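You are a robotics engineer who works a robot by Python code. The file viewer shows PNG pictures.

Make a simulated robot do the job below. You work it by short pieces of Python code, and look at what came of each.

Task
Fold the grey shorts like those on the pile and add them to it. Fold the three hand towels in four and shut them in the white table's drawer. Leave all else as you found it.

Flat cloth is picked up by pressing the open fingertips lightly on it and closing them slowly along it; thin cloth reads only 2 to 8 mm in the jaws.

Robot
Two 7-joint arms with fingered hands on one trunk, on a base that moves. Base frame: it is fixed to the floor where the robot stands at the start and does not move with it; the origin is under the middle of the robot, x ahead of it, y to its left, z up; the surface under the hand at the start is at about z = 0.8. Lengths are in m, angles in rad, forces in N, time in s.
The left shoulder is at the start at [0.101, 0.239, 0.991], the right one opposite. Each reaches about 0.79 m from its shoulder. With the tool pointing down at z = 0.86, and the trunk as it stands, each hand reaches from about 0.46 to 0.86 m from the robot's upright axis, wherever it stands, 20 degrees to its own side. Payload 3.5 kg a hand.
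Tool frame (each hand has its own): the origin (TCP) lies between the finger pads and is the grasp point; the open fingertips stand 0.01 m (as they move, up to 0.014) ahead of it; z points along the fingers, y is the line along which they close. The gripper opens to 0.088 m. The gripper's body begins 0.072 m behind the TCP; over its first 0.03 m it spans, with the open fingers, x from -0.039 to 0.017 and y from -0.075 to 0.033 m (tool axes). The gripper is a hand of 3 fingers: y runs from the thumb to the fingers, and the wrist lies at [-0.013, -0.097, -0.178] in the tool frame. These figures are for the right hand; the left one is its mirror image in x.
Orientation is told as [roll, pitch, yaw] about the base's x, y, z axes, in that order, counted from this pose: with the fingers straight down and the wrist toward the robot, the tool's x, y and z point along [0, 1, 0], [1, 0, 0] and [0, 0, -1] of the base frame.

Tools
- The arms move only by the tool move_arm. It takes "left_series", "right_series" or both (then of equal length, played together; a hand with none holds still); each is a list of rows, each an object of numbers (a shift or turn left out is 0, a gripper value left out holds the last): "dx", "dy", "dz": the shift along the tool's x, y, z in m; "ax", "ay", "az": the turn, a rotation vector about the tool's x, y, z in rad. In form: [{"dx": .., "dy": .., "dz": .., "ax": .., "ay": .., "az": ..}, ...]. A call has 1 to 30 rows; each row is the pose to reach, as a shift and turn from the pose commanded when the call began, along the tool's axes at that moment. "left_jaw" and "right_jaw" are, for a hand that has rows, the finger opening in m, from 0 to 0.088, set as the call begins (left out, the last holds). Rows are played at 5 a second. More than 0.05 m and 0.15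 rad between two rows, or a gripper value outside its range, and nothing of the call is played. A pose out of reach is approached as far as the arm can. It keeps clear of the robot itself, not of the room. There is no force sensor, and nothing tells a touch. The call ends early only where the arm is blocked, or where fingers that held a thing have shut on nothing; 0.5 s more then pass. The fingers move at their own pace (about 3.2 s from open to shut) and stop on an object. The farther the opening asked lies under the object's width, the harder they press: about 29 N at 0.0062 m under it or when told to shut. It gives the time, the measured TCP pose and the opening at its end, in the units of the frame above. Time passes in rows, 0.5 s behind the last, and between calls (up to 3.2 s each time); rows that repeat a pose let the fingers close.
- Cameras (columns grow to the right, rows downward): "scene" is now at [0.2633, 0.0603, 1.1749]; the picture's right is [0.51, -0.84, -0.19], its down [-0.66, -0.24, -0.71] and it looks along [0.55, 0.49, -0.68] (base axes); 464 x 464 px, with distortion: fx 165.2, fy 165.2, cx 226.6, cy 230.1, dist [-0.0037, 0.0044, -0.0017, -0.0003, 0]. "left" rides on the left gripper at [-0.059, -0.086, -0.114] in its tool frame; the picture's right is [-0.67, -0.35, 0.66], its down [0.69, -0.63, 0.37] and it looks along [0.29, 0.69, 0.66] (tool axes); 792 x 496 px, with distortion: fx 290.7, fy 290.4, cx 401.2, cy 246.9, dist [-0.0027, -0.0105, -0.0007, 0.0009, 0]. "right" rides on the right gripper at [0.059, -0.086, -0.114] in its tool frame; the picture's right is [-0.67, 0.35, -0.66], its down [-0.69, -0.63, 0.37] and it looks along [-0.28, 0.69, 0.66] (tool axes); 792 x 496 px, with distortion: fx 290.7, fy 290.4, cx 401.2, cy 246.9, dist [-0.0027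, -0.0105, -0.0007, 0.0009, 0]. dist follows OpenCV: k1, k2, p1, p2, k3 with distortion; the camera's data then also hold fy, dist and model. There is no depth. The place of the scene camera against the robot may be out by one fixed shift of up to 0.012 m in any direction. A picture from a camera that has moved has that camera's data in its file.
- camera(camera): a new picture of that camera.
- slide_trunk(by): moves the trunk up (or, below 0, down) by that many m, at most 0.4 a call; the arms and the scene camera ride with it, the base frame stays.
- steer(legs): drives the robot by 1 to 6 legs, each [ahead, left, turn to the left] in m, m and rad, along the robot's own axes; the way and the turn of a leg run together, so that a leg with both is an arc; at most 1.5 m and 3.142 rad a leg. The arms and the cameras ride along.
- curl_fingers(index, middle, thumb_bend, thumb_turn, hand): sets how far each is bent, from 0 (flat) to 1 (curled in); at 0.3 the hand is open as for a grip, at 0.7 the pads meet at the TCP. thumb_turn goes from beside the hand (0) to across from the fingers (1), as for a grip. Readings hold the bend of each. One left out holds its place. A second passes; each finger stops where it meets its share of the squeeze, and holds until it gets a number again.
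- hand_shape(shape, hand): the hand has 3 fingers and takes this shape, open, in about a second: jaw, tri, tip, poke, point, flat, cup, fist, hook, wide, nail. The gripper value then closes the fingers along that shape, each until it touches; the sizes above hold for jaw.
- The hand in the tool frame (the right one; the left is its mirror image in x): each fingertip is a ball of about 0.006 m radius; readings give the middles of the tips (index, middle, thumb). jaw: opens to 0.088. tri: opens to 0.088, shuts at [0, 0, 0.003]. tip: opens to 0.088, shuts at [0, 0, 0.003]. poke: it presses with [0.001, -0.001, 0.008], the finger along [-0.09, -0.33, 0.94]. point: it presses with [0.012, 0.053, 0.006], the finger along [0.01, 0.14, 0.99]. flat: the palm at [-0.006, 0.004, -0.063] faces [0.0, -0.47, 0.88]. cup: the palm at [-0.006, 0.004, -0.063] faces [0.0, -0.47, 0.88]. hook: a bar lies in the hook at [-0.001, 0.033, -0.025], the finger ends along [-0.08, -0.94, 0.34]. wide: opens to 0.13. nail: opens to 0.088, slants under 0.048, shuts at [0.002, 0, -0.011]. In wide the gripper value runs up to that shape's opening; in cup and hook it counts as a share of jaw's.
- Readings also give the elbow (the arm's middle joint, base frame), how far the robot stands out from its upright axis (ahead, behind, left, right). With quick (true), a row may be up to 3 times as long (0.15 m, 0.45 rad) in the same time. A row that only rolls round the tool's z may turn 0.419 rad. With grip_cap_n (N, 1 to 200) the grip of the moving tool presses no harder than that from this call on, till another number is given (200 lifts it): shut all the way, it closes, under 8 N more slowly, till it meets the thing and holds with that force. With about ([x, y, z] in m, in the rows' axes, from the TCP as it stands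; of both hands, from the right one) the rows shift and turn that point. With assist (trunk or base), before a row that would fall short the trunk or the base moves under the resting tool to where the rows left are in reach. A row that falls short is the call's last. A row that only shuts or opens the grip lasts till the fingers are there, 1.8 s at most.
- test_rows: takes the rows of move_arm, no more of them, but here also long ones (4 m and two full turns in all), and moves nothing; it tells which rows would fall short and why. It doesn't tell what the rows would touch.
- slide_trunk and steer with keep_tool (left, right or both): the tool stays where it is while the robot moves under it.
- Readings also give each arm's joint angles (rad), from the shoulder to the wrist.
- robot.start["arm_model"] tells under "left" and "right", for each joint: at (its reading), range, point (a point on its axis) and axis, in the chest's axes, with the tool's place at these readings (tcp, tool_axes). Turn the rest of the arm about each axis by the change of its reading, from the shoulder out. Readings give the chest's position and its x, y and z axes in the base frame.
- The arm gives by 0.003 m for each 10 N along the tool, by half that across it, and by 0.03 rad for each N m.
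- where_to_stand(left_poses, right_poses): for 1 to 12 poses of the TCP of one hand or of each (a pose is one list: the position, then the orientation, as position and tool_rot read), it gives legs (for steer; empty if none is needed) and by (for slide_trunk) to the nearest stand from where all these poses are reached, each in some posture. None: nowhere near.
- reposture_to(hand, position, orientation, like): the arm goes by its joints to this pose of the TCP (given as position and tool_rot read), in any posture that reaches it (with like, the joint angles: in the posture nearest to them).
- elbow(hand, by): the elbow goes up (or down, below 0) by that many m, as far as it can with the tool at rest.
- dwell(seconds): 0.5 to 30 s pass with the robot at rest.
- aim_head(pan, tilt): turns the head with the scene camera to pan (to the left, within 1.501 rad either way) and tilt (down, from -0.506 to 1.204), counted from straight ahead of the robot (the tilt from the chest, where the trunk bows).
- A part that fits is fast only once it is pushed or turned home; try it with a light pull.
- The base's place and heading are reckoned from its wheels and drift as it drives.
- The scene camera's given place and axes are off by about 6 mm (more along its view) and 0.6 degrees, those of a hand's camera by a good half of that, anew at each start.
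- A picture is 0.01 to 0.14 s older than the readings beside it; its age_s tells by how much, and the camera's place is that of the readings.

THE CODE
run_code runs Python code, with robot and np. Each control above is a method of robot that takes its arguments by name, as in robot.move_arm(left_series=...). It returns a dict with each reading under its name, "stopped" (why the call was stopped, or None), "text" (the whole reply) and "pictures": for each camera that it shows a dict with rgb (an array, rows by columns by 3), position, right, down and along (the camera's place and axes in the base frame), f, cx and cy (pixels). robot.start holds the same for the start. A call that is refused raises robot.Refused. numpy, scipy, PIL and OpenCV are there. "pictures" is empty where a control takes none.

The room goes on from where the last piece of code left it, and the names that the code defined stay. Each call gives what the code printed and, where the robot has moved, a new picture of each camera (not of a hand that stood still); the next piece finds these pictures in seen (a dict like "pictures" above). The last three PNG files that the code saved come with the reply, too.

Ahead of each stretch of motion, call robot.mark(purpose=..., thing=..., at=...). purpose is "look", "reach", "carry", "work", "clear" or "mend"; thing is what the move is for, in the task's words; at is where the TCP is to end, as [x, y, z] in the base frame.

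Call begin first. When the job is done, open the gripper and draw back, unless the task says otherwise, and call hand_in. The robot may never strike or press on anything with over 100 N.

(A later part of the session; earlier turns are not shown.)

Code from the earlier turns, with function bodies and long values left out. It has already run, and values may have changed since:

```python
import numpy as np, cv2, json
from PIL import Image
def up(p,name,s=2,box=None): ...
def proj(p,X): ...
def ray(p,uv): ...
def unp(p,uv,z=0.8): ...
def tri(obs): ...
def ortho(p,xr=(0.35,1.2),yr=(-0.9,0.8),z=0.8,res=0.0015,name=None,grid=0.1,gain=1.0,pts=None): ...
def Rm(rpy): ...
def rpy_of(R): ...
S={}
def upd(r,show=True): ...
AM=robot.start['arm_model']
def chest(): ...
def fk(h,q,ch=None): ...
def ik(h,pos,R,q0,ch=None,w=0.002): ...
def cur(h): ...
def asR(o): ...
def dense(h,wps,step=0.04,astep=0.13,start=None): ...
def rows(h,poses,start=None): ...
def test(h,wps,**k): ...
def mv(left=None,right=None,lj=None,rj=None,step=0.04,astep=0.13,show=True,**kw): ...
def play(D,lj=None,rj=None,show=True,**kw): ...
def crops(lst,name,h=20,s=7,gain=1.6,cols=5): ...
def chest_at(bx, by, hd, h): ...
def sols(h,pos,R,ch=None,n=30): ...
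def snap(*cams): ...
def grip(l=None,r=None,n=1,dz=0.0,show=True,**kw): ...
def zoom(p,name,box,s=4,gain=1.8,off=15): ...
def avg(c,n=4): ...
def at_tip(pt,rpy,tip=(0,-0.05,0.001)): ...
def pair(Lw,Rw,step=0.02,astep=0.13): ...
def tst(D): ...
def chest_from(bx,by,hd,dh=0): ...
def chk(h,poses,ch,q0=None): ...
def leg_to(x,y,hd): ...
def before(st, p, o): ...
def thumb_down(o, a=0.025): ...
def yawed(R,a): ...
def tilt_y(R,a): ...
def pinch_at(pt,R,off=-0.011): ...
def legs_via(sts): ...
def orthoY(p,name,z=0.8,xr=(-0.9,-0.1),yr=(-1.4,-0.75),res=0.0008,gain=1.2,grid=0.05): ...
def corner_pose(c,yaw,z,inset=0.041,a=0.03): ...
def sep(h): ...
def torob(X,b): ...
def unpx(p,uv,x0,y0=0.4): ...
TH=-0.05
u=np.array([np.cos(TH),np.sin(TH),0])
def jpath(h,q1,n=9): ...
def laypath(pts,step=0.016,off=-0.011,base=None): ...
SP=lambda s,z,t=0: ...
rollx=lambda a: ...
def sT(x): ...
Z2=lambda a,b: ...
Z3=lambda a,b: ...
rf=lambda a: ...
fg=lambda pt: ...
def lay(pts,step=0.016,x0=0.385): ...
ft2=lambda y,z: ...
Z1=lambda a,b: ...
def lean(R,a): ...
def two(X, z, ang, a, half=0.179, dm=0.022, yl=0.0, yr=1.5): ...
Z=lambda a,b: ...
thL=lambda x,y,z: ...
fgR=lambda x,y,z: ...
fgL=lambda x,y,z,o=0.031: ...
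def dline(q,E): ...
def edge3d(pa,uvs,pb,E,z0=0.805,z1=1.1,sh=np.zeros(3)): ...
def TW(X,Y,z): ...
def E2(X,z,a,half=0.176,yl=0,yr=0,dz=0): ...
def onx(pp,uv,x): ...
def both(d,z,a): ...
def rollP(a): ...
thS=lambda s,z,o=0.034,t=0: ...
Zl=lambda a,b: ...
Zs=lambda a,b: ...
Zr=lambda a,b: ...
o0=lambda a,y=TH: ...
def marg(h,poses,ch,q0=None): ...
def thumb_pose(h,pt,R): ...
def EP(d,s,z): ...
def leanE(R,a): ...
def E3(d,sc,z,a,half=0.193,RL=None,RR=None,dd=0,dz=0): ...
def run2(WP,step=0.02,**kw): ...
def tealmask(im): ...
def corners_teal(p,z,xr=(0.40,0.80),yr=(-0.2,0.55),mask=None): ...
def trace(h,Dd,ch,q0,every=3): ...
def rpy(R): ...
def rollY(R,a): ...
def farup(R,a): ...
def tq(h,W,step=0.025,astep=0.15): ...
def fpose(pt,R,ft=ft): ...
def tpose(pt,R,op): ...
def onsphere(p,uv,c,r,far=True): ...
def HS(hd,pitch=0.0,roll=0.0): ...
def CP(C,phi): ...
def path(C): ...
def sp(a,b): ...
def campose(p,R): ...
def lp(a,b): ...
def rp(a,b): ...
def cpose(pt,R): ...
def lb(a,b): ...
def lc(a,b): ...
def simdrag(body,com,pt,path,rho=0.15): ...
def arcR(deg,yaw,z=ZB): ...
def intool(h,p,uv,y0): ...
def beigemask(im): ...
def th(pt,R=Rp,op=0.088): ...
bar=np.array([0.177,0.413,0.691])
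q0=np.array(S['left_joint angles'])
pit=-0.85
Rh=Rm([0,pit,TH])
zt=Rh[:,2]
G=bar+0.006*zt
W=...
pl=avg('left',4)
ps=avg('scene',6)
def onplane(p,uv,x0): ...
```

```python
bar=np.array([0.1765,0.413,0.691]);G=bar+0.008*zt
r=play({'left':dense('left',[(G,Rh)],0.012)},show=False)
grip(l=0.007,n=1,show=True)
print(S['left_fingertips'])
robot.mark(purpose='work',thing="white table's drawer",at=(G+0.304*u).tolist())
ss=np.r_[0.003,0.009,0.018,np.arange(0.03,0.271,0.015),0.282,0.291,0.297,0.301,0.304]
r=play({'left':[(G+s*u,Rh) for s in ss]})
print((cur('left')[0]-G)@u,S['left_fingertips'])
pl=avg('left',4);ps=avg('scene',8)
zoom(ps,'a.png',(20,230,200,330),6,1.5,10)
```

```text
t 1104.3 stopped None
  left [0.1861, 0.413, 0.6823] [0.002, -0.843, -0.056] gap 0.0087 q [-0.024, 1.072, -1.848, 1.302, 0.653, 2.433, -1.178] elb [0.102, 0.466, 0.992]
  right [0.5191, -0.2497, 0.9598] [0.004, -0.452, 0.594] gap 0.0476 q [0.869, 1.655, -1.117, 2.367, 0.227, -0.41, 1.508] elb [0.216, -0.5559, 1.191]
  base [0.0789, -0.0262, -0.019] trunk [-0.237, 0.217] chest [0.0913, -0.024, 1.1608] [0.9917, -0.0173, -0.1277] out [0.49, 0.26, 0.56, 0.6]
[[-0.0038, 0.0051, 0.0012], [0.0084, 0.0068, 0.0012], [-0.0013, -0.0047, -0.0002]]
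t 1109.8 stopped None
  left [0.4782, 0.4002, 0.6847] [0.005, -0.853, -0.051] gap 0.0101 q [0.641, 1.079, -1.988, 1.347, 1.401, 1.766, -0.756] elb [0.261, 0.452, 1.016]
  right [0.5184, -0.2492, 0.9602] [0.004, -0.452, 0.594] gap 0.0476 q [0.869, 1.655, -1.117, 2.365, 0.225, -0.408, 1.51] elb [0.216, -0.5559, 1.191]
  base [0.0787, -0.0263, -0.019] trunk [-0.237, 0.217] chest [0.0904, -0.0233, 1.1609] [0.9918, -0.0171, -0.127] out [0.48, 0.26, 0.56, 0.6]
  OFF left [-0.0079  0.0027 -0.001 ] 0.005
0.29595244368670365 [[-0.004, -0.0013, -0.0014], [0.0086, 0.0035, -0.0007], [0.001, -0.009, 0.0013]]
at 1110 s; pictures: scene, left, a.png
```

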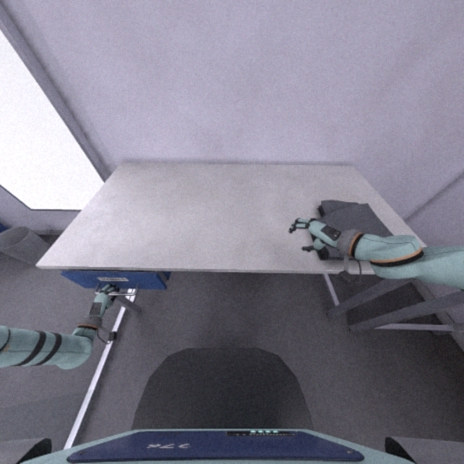

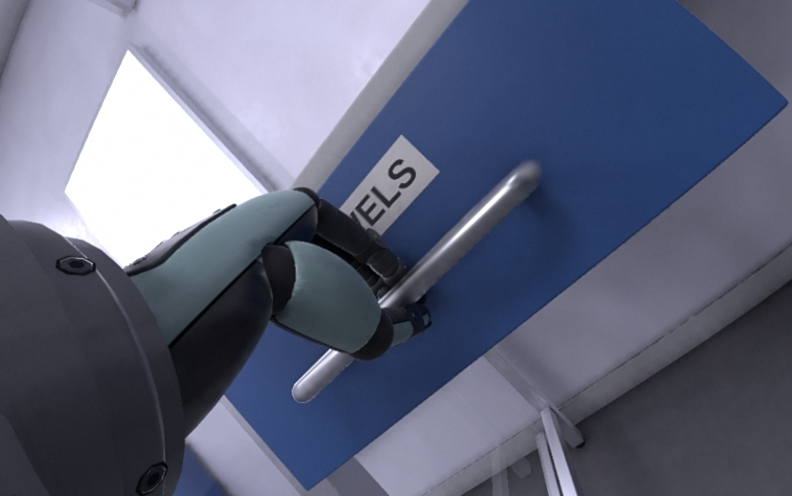

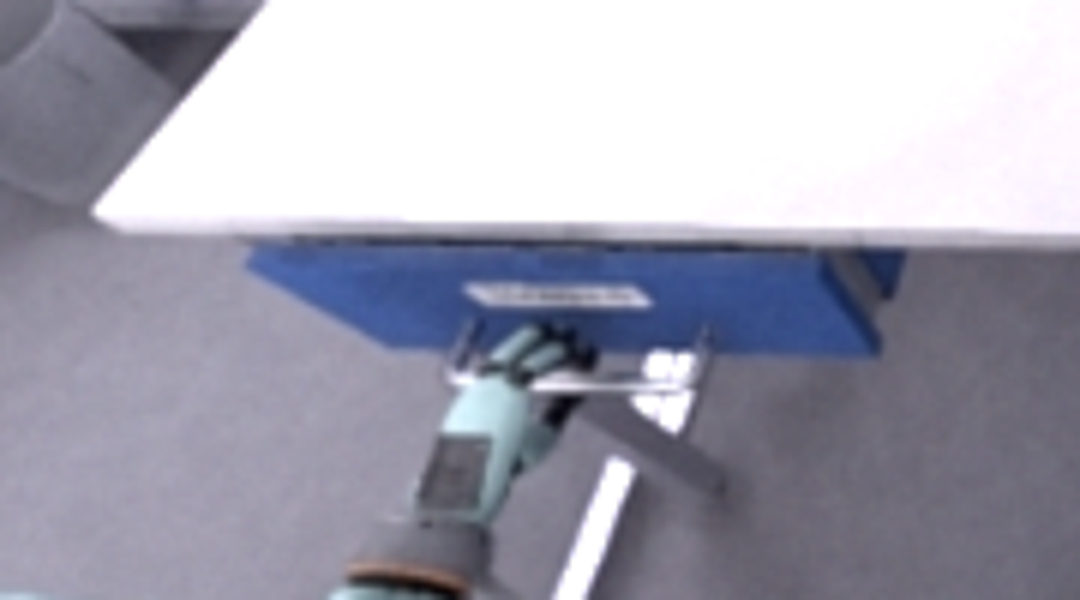

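```python
def onz(p,uv,z): return unp(p,uv,z).ravel()
T,R=cur('left')
print('TCP',T, 'cam',pl['position'])
# bar by height 0.691 / panel by known corner heights
for uv in [(520,184),(470,232),(420,281),(310,387)]: print(uv,[onplane(pl,uv,x0).round(4) for x0 in (0.455,0.465,0.475)])
for uv in [(788,103),(307,490)]: print('panel',uv,[onplane(pl,uv,x0).round(4) for x0 in (0.49,0.50,0.51,0.52)])
ps=avg('scene',16)
zoom(ps,'a.png',(120,255,190,305),14,2.0,10)
ortho(ps,(0.42,0.6),(0.15,0.65),z=0.691,res=0.0005,name='b.png',grid=0.02,gain=1.5)
p0=robot.start['pictures']['scene']
Image.fromarray(p0['rgb']).resize((928,928),Image.BICUBIC).save('c.png')
```

```text
TCP [0.4782 0.4002 0.6847] cam [0.3333 0.3496 0.6953]
(520, 184) [array([0.4508, 0.3295, 0.6911]), array([0.4607, 0.3278, 0.6907]), array([0.4707, 0.3261, 0.6904])]
(470, 232) [array([0.4521, 0.3549, 0.691 ]), array([0.4621, 0.3553, 0.6906]), array([0.4721, 0.3557, 0.6902])]
(420, 281) [array([0.4536, 0.3842, 0.6905]), array([0.4637, 0.3872, 0.6901]), array([0.4739, 0.3901, 0.6897])]
(310, 387) [array([0.4577, 0.4667, 0.6899]), array([0.4682, 0.4766, 0.6895]), array([0.4787, 0.4864, 0.689 ])]
panel (788, 103) [array([0.4809, 0.232 , 0.6392]), array([0.4906, 0.2243, 0.6355]), array([0.5002, 0.2167, 0.6319]), array([0.5098, 0.209 , 0.6282])]
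panel (307, 490) [array([0.4977, 0.566 , 0.6364]), array([0.5084, 0.5801, 0.6326]), array([0.5191, 0.5941, 0.6288]), array([0.5298, 0.6082, 0.6249])]
at 1110 s; pictures: a.png, b.png, c.png
```

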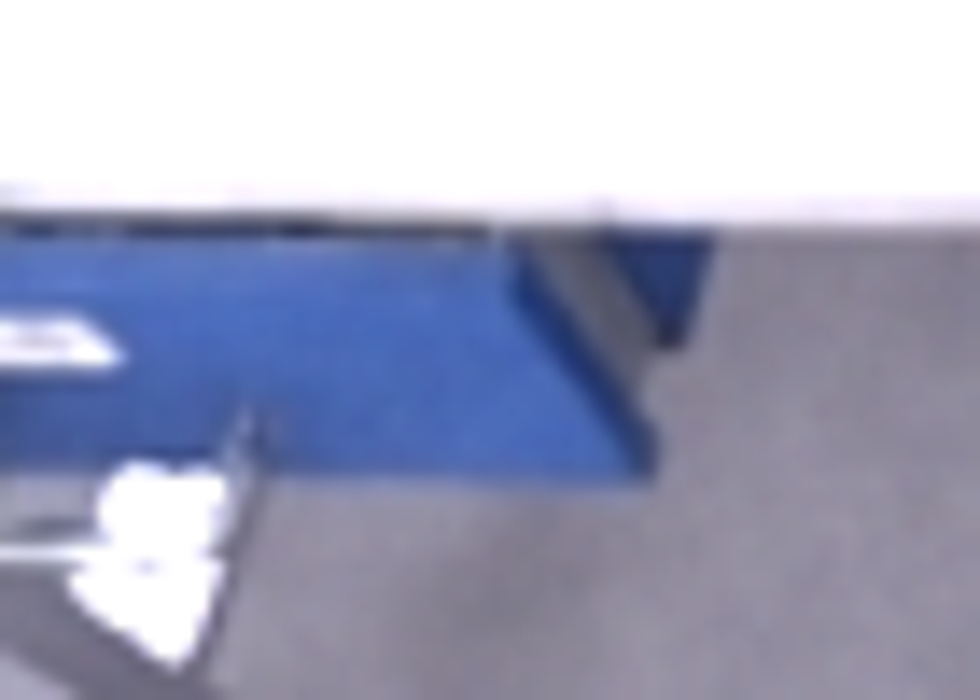

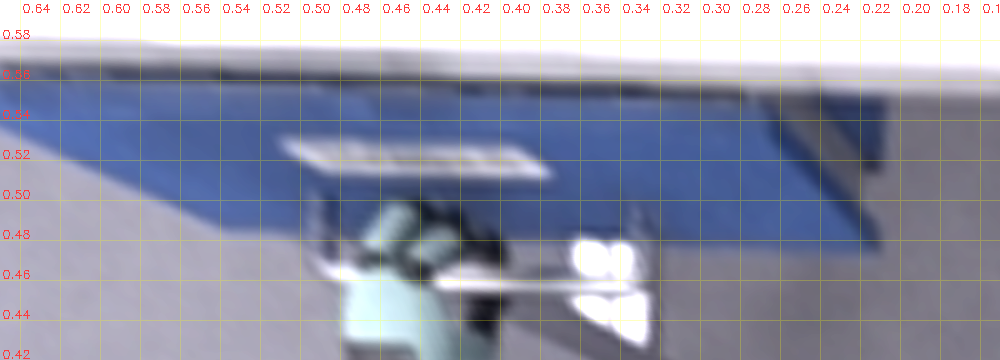

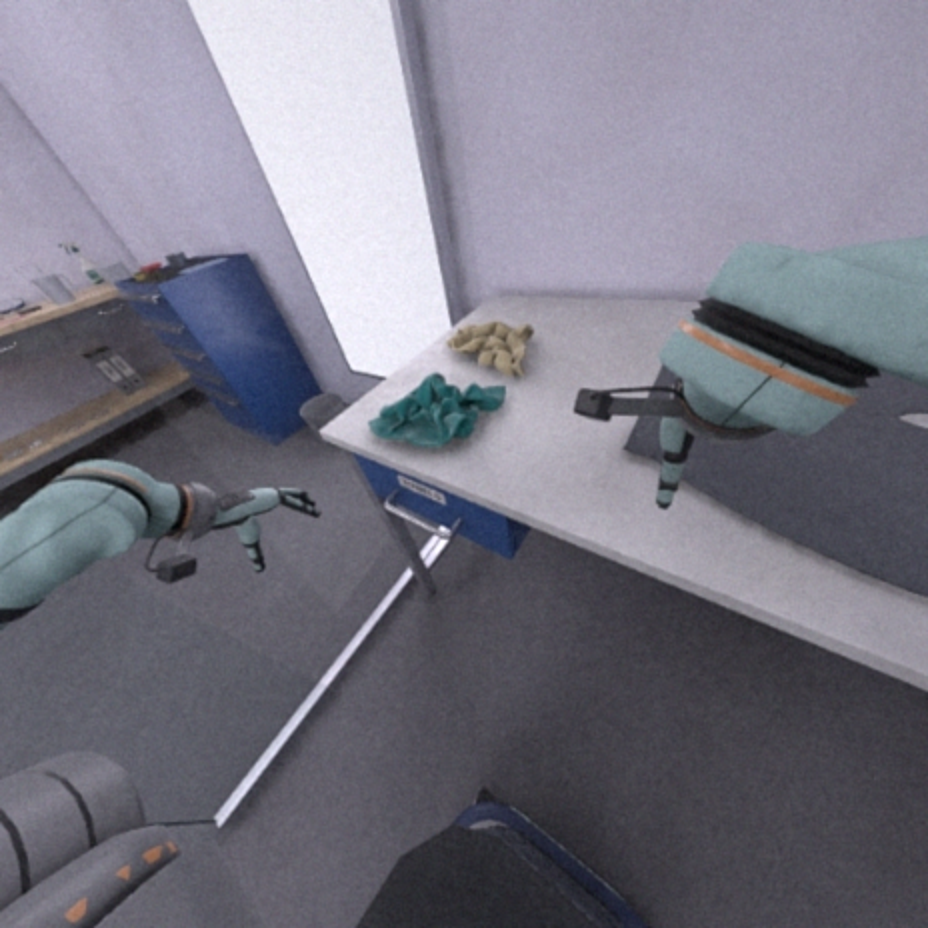

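```python
def pushu(d,n):
    T,R=cur('left');v=Rh.T@(u*d)
    r=robot.move_arm(left_series=[dict(dx=v[0]*(i+1)/n,dy=v[1]*(i+1)/n,dz=v[2]*(i+1)/n) for i in range(n)]);upd(r,False)
    T2=cur('left')[0];print('stopped',r['stopped'],'moved',((T2-T)@u).round(4),'TCP',T2,S['left_tool_rot'],'tips',S['left_fingertips'],'chest',S['chest position'],S['robot x, y, heading'])
    return r
r=pushu(0.005,2)
pl=avg('left',3);ps=avg('scene',12)
ortho(ps,(0.42,0.6),(0.15,0.65),z=0.691,res=0.0005,name='b.png',grid=0.02,gain=1.5)
```

```text
stopped None moved 0.0047 TCP [0.4829 0.3997 0.6849] [0.005, -0.852, -0.051] tips [[-0.0043, 0.0006, -0.0011], [0.0091, 0.004, 0.0006], [0.0013, -0.0105, 0.0015]] chest [0.0903, -0.0236, 1.1609] [0.0787, -0.0263, -0.019]
at 1111 s; pictures: scene, left, b.png
```

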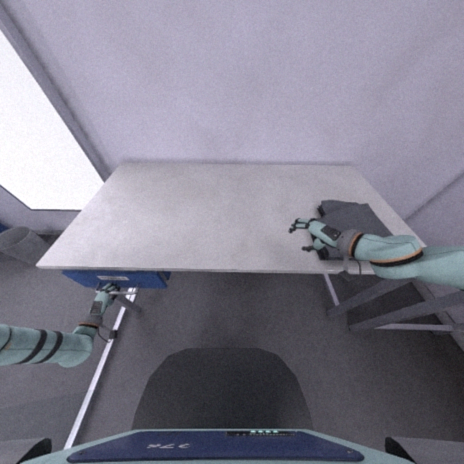

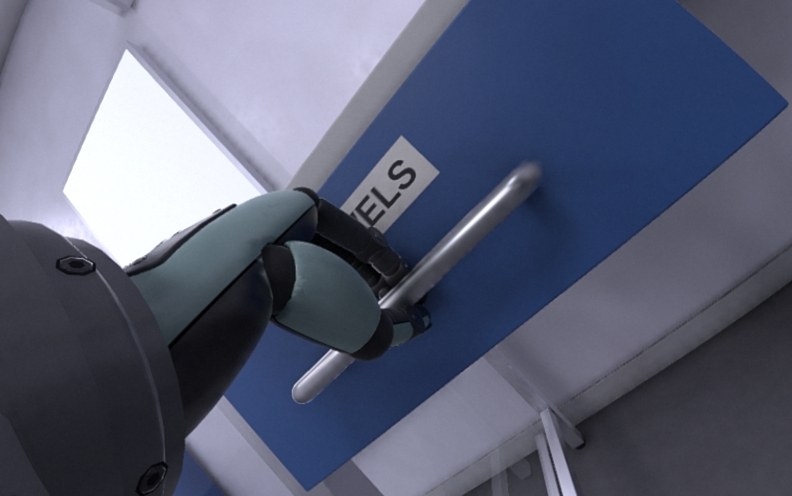

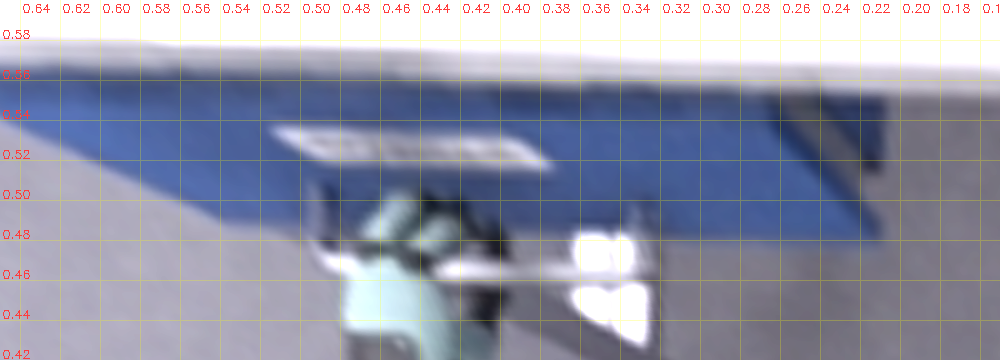

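```python
r=pushu(0.021,4)
pl=avg('left',3);ps=avg('scene',12)
ortho(ps,(0.42,0.6),(0.15,0.65),z=0.691,res=0.0005,name='b.png',grid=0.02,gain=1.5)
zoom(ps,'a.png',(120,255,190,305),14,2.0,10)
```

```text
stopped None moved 0.0211 TCP [0.504  0.3988 0.6842] [0.005, -0.852, -0.052] tips [[-0.0041, -0.002, -0.0011], [0.0093, 0.0033, -0.0004], [0.0023, -0.0092, 0.001]] chest [0.0904, -0.0237, 1.1609] [0.0787, -0.0263, -0.019]
at 1112 s; pictures: scene, left, b.png, a.png
```

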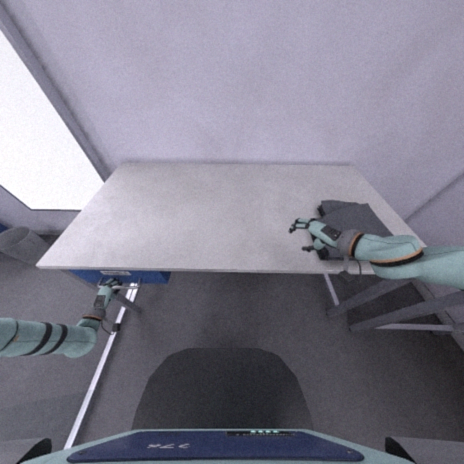

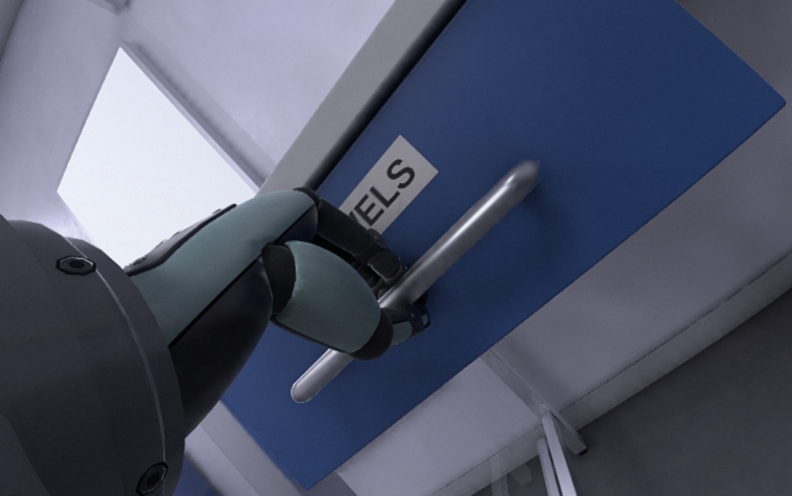

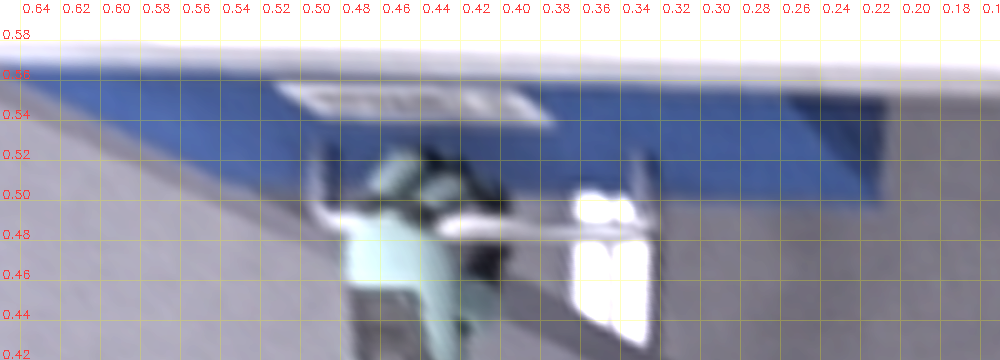

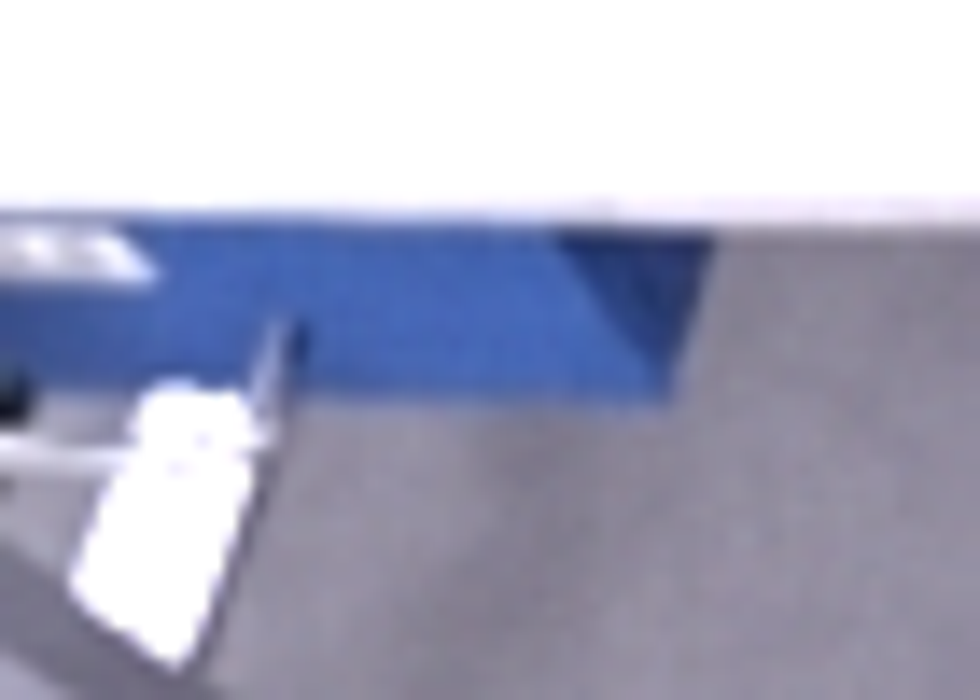

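```python
r=pushu(0.004,1)
ps=avg('scene',12)
ortho(ps,(0.42,0.6),(0.15,0.65),z=0.691,res=0.0005,name='b.png',grid=0.02,gain=1.5)
```

```text
stopped None moved 0.0032 TCP [0.5072 0.3983 0.6844] [0.005, -0.853, -0.051] tips [[-0.0043, 0.0017, -0.0002], [0.0096, 0.0044, 0.0018], [0.0017, -0.0104, 0.0012]] chest [0.0898, -0.0238, 1.1609] [0.0787, -0.0263, -0.019]
at 1113 s; pictures: scene, left, b.png
```

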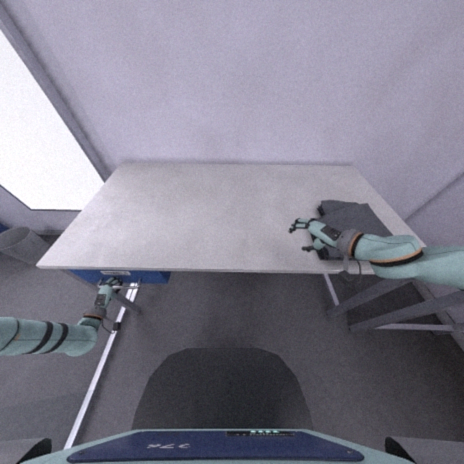

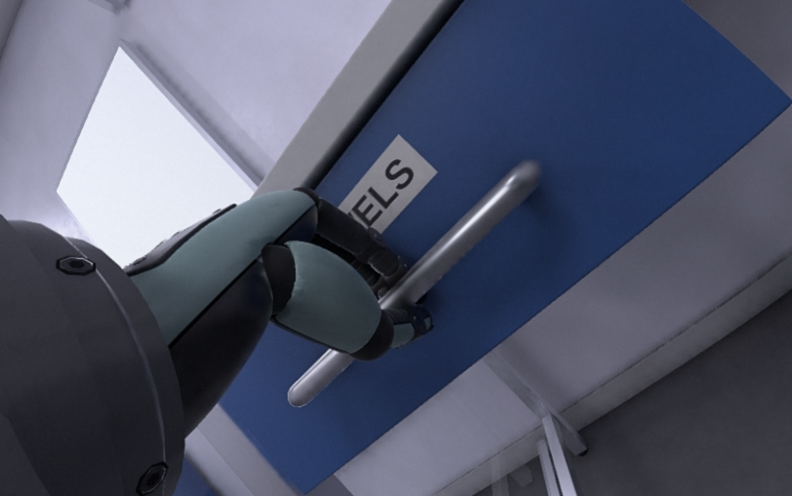

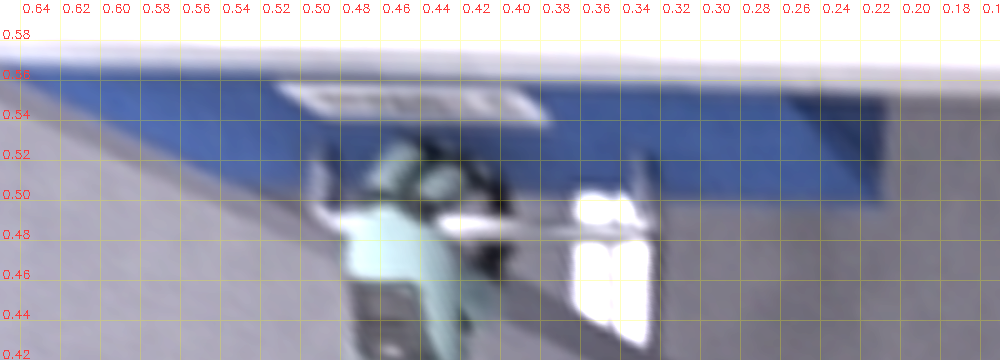

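```python
pts=[-0.009*u,-0.014*u,-0.018*u,-0.021*u-0.003*zt,-0.022*u-0.010*zt,-0.022*u-0.022*zt,-0.022*u-0.04*zt,-0.026*u-0.06*zt,-0.04*u-0.08*zt,-0.06*u-0.095*zt,-0.08*u-0.105*zt,-0.09*u-0.11*zt]
robot.mark(purpose='clear',thing="white table's drawer",at=(cur('left')[0]+0.009*u+pts[-1]).tolist())
rw=[dict(zip(('dx','dy','dz'),map(float,Rh.T@p))) for p in pts]
r=upd(robot.move_arm(left_series=rw,left_jaw=0.088))
pl=avg('left',4);ps=avg('scene',12)
ortho(ps,(0.42,0.6),(0.15,0.65),z=0.691,res=0.0005,name='b.png',grid=0.02,gain=1.5)
Image.fromarray(ps['rgb']).resize((928,928),Image.BICUBIC).save('a.png')
pr=avg('right',4);Image.fromarray(pr['rgb']).save('c.png')
```

```text
t 1115.5 stopped None
  left [0.3399, 0.4051, 0.7614] [0.007, -0.852, -0.049] gap 0.0807 q [0.419, 1.393, -1.972, 1.805, 1.005, 2.066, -1.077] elb [0.192, 0.501, 1.08]
  right [0.5182, -0.2508, 0.9597] [0.005, -0.452, 0.594] gap 0.0476 q [0.873, 1.656, -1.117, 2.367, 0.23, -0.41, 1.506] elb [0.216, -0.556, 1.191]
  base [0.0788, -0.0263, -0.019] trunk [-0.237, 0.217] chest [0.0901, -0.0254, 1.1601] [0.9917, -0.017, -0.1274] out [0.48, 0.26, 0.6, 0.6]
at 1117 s; pictures: scene, left, b.png, a.png, c.png
```

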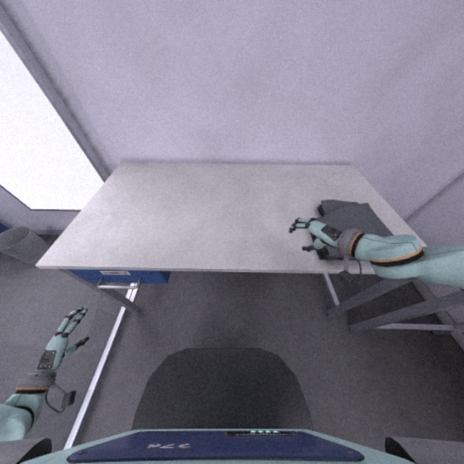

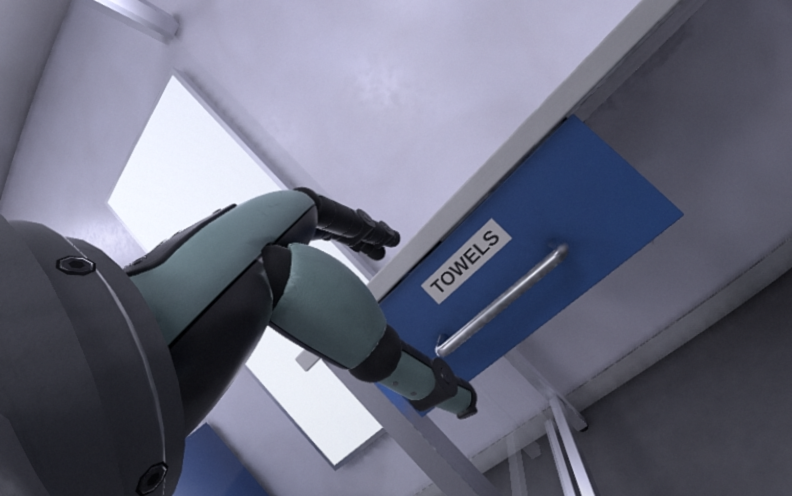

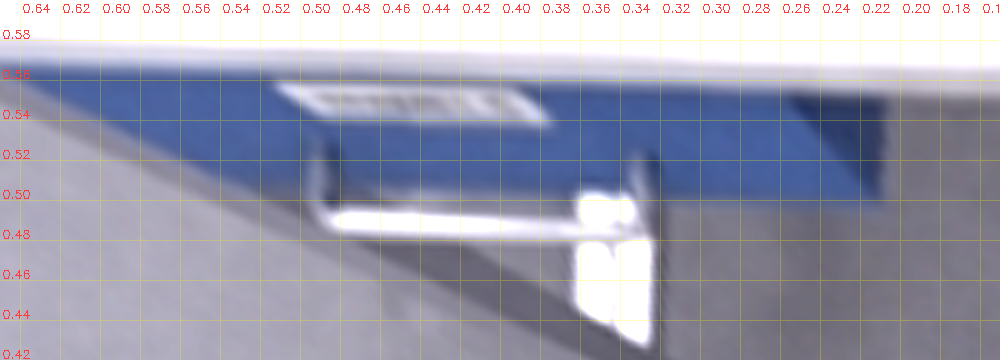

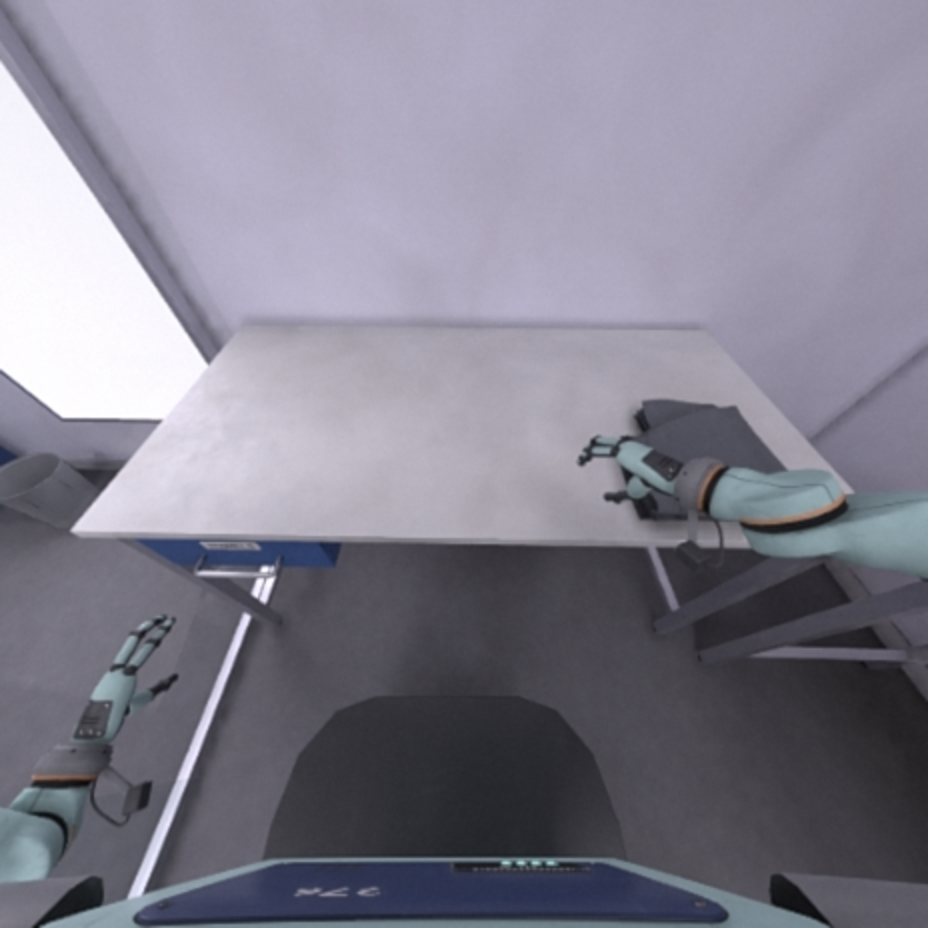

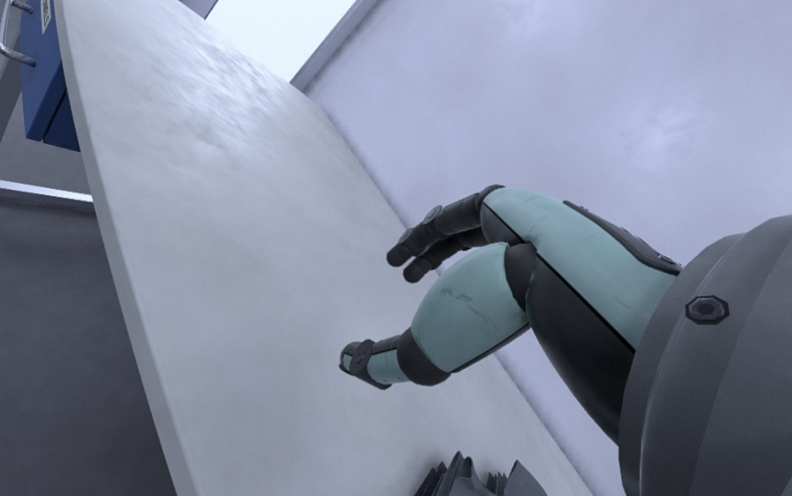

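```python
zoom(pr,'a.png',(0,0,130,170),6,2.0,5)
for uv in [(27,138),(41,141),(44,142),(80,152)]: print(uv,unp(pr,uv,0.637).round(4))
zoom(ps,'b.png',(290,180,440,290),7,1.8,15)
p0=robot.start['pictures']['scene']
ortho(p0,(0.42,0.6),(0.15,0.65),z=0.691,res=0.0005,name='c.png',grid=0.02,gain=1.5)
```

```text
(27, 138) [[0.5101 0.2115 0.637 ]]
(41, 141) [[0.5243 0.2124 0.637 ]]
(44, 142) [[0.5274 0.2118 0.637 ]]
(80, 152) [[0.5657 0.2091 0.637 ]]
at 1117 s; pictures: a.png, b.png, c.png
```

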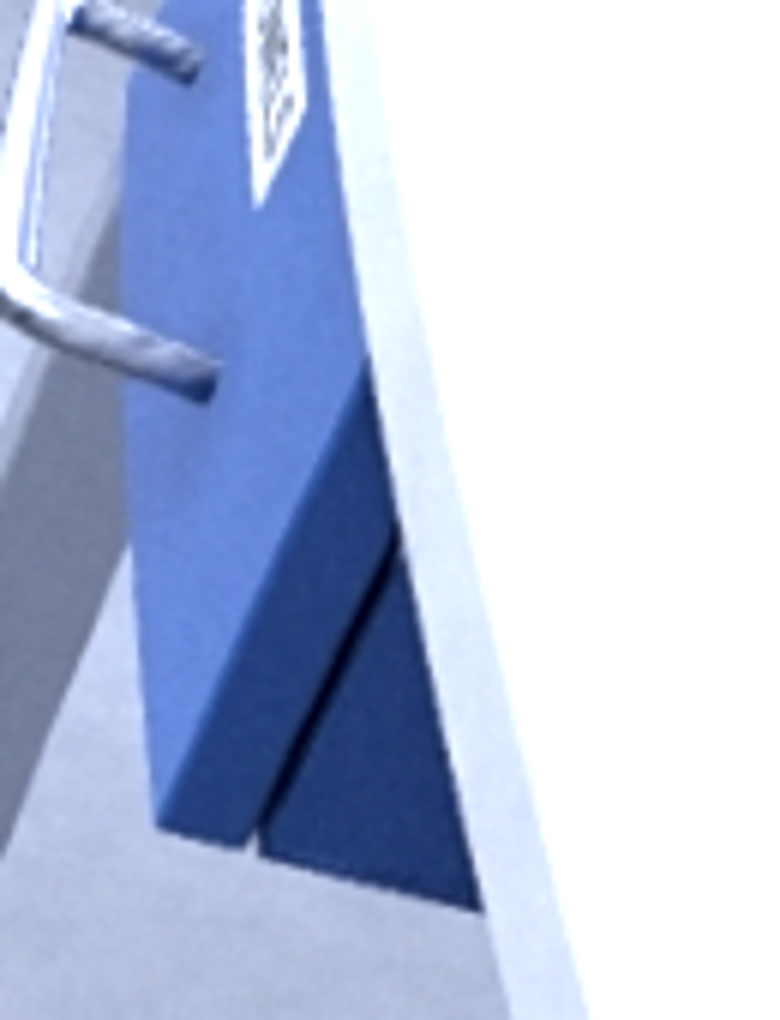

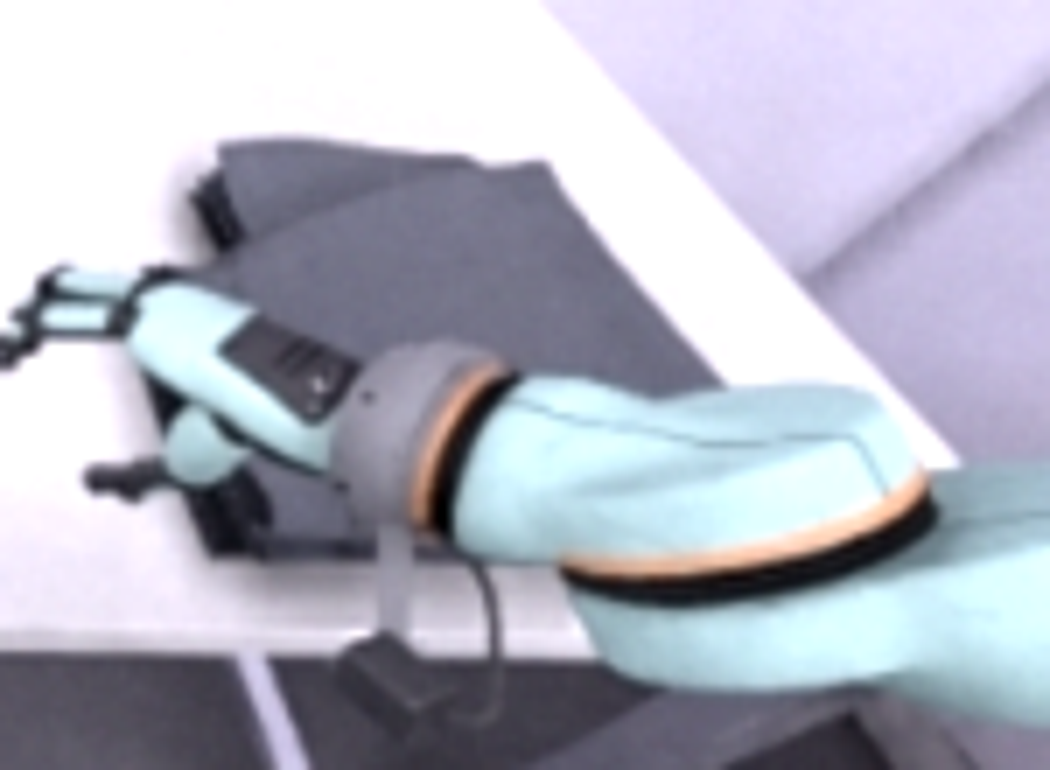

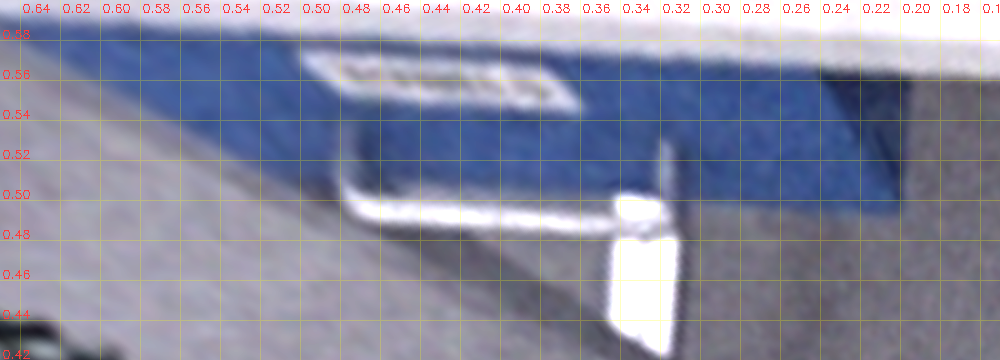

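Request:
hand_in()

```text
Handed in.
```

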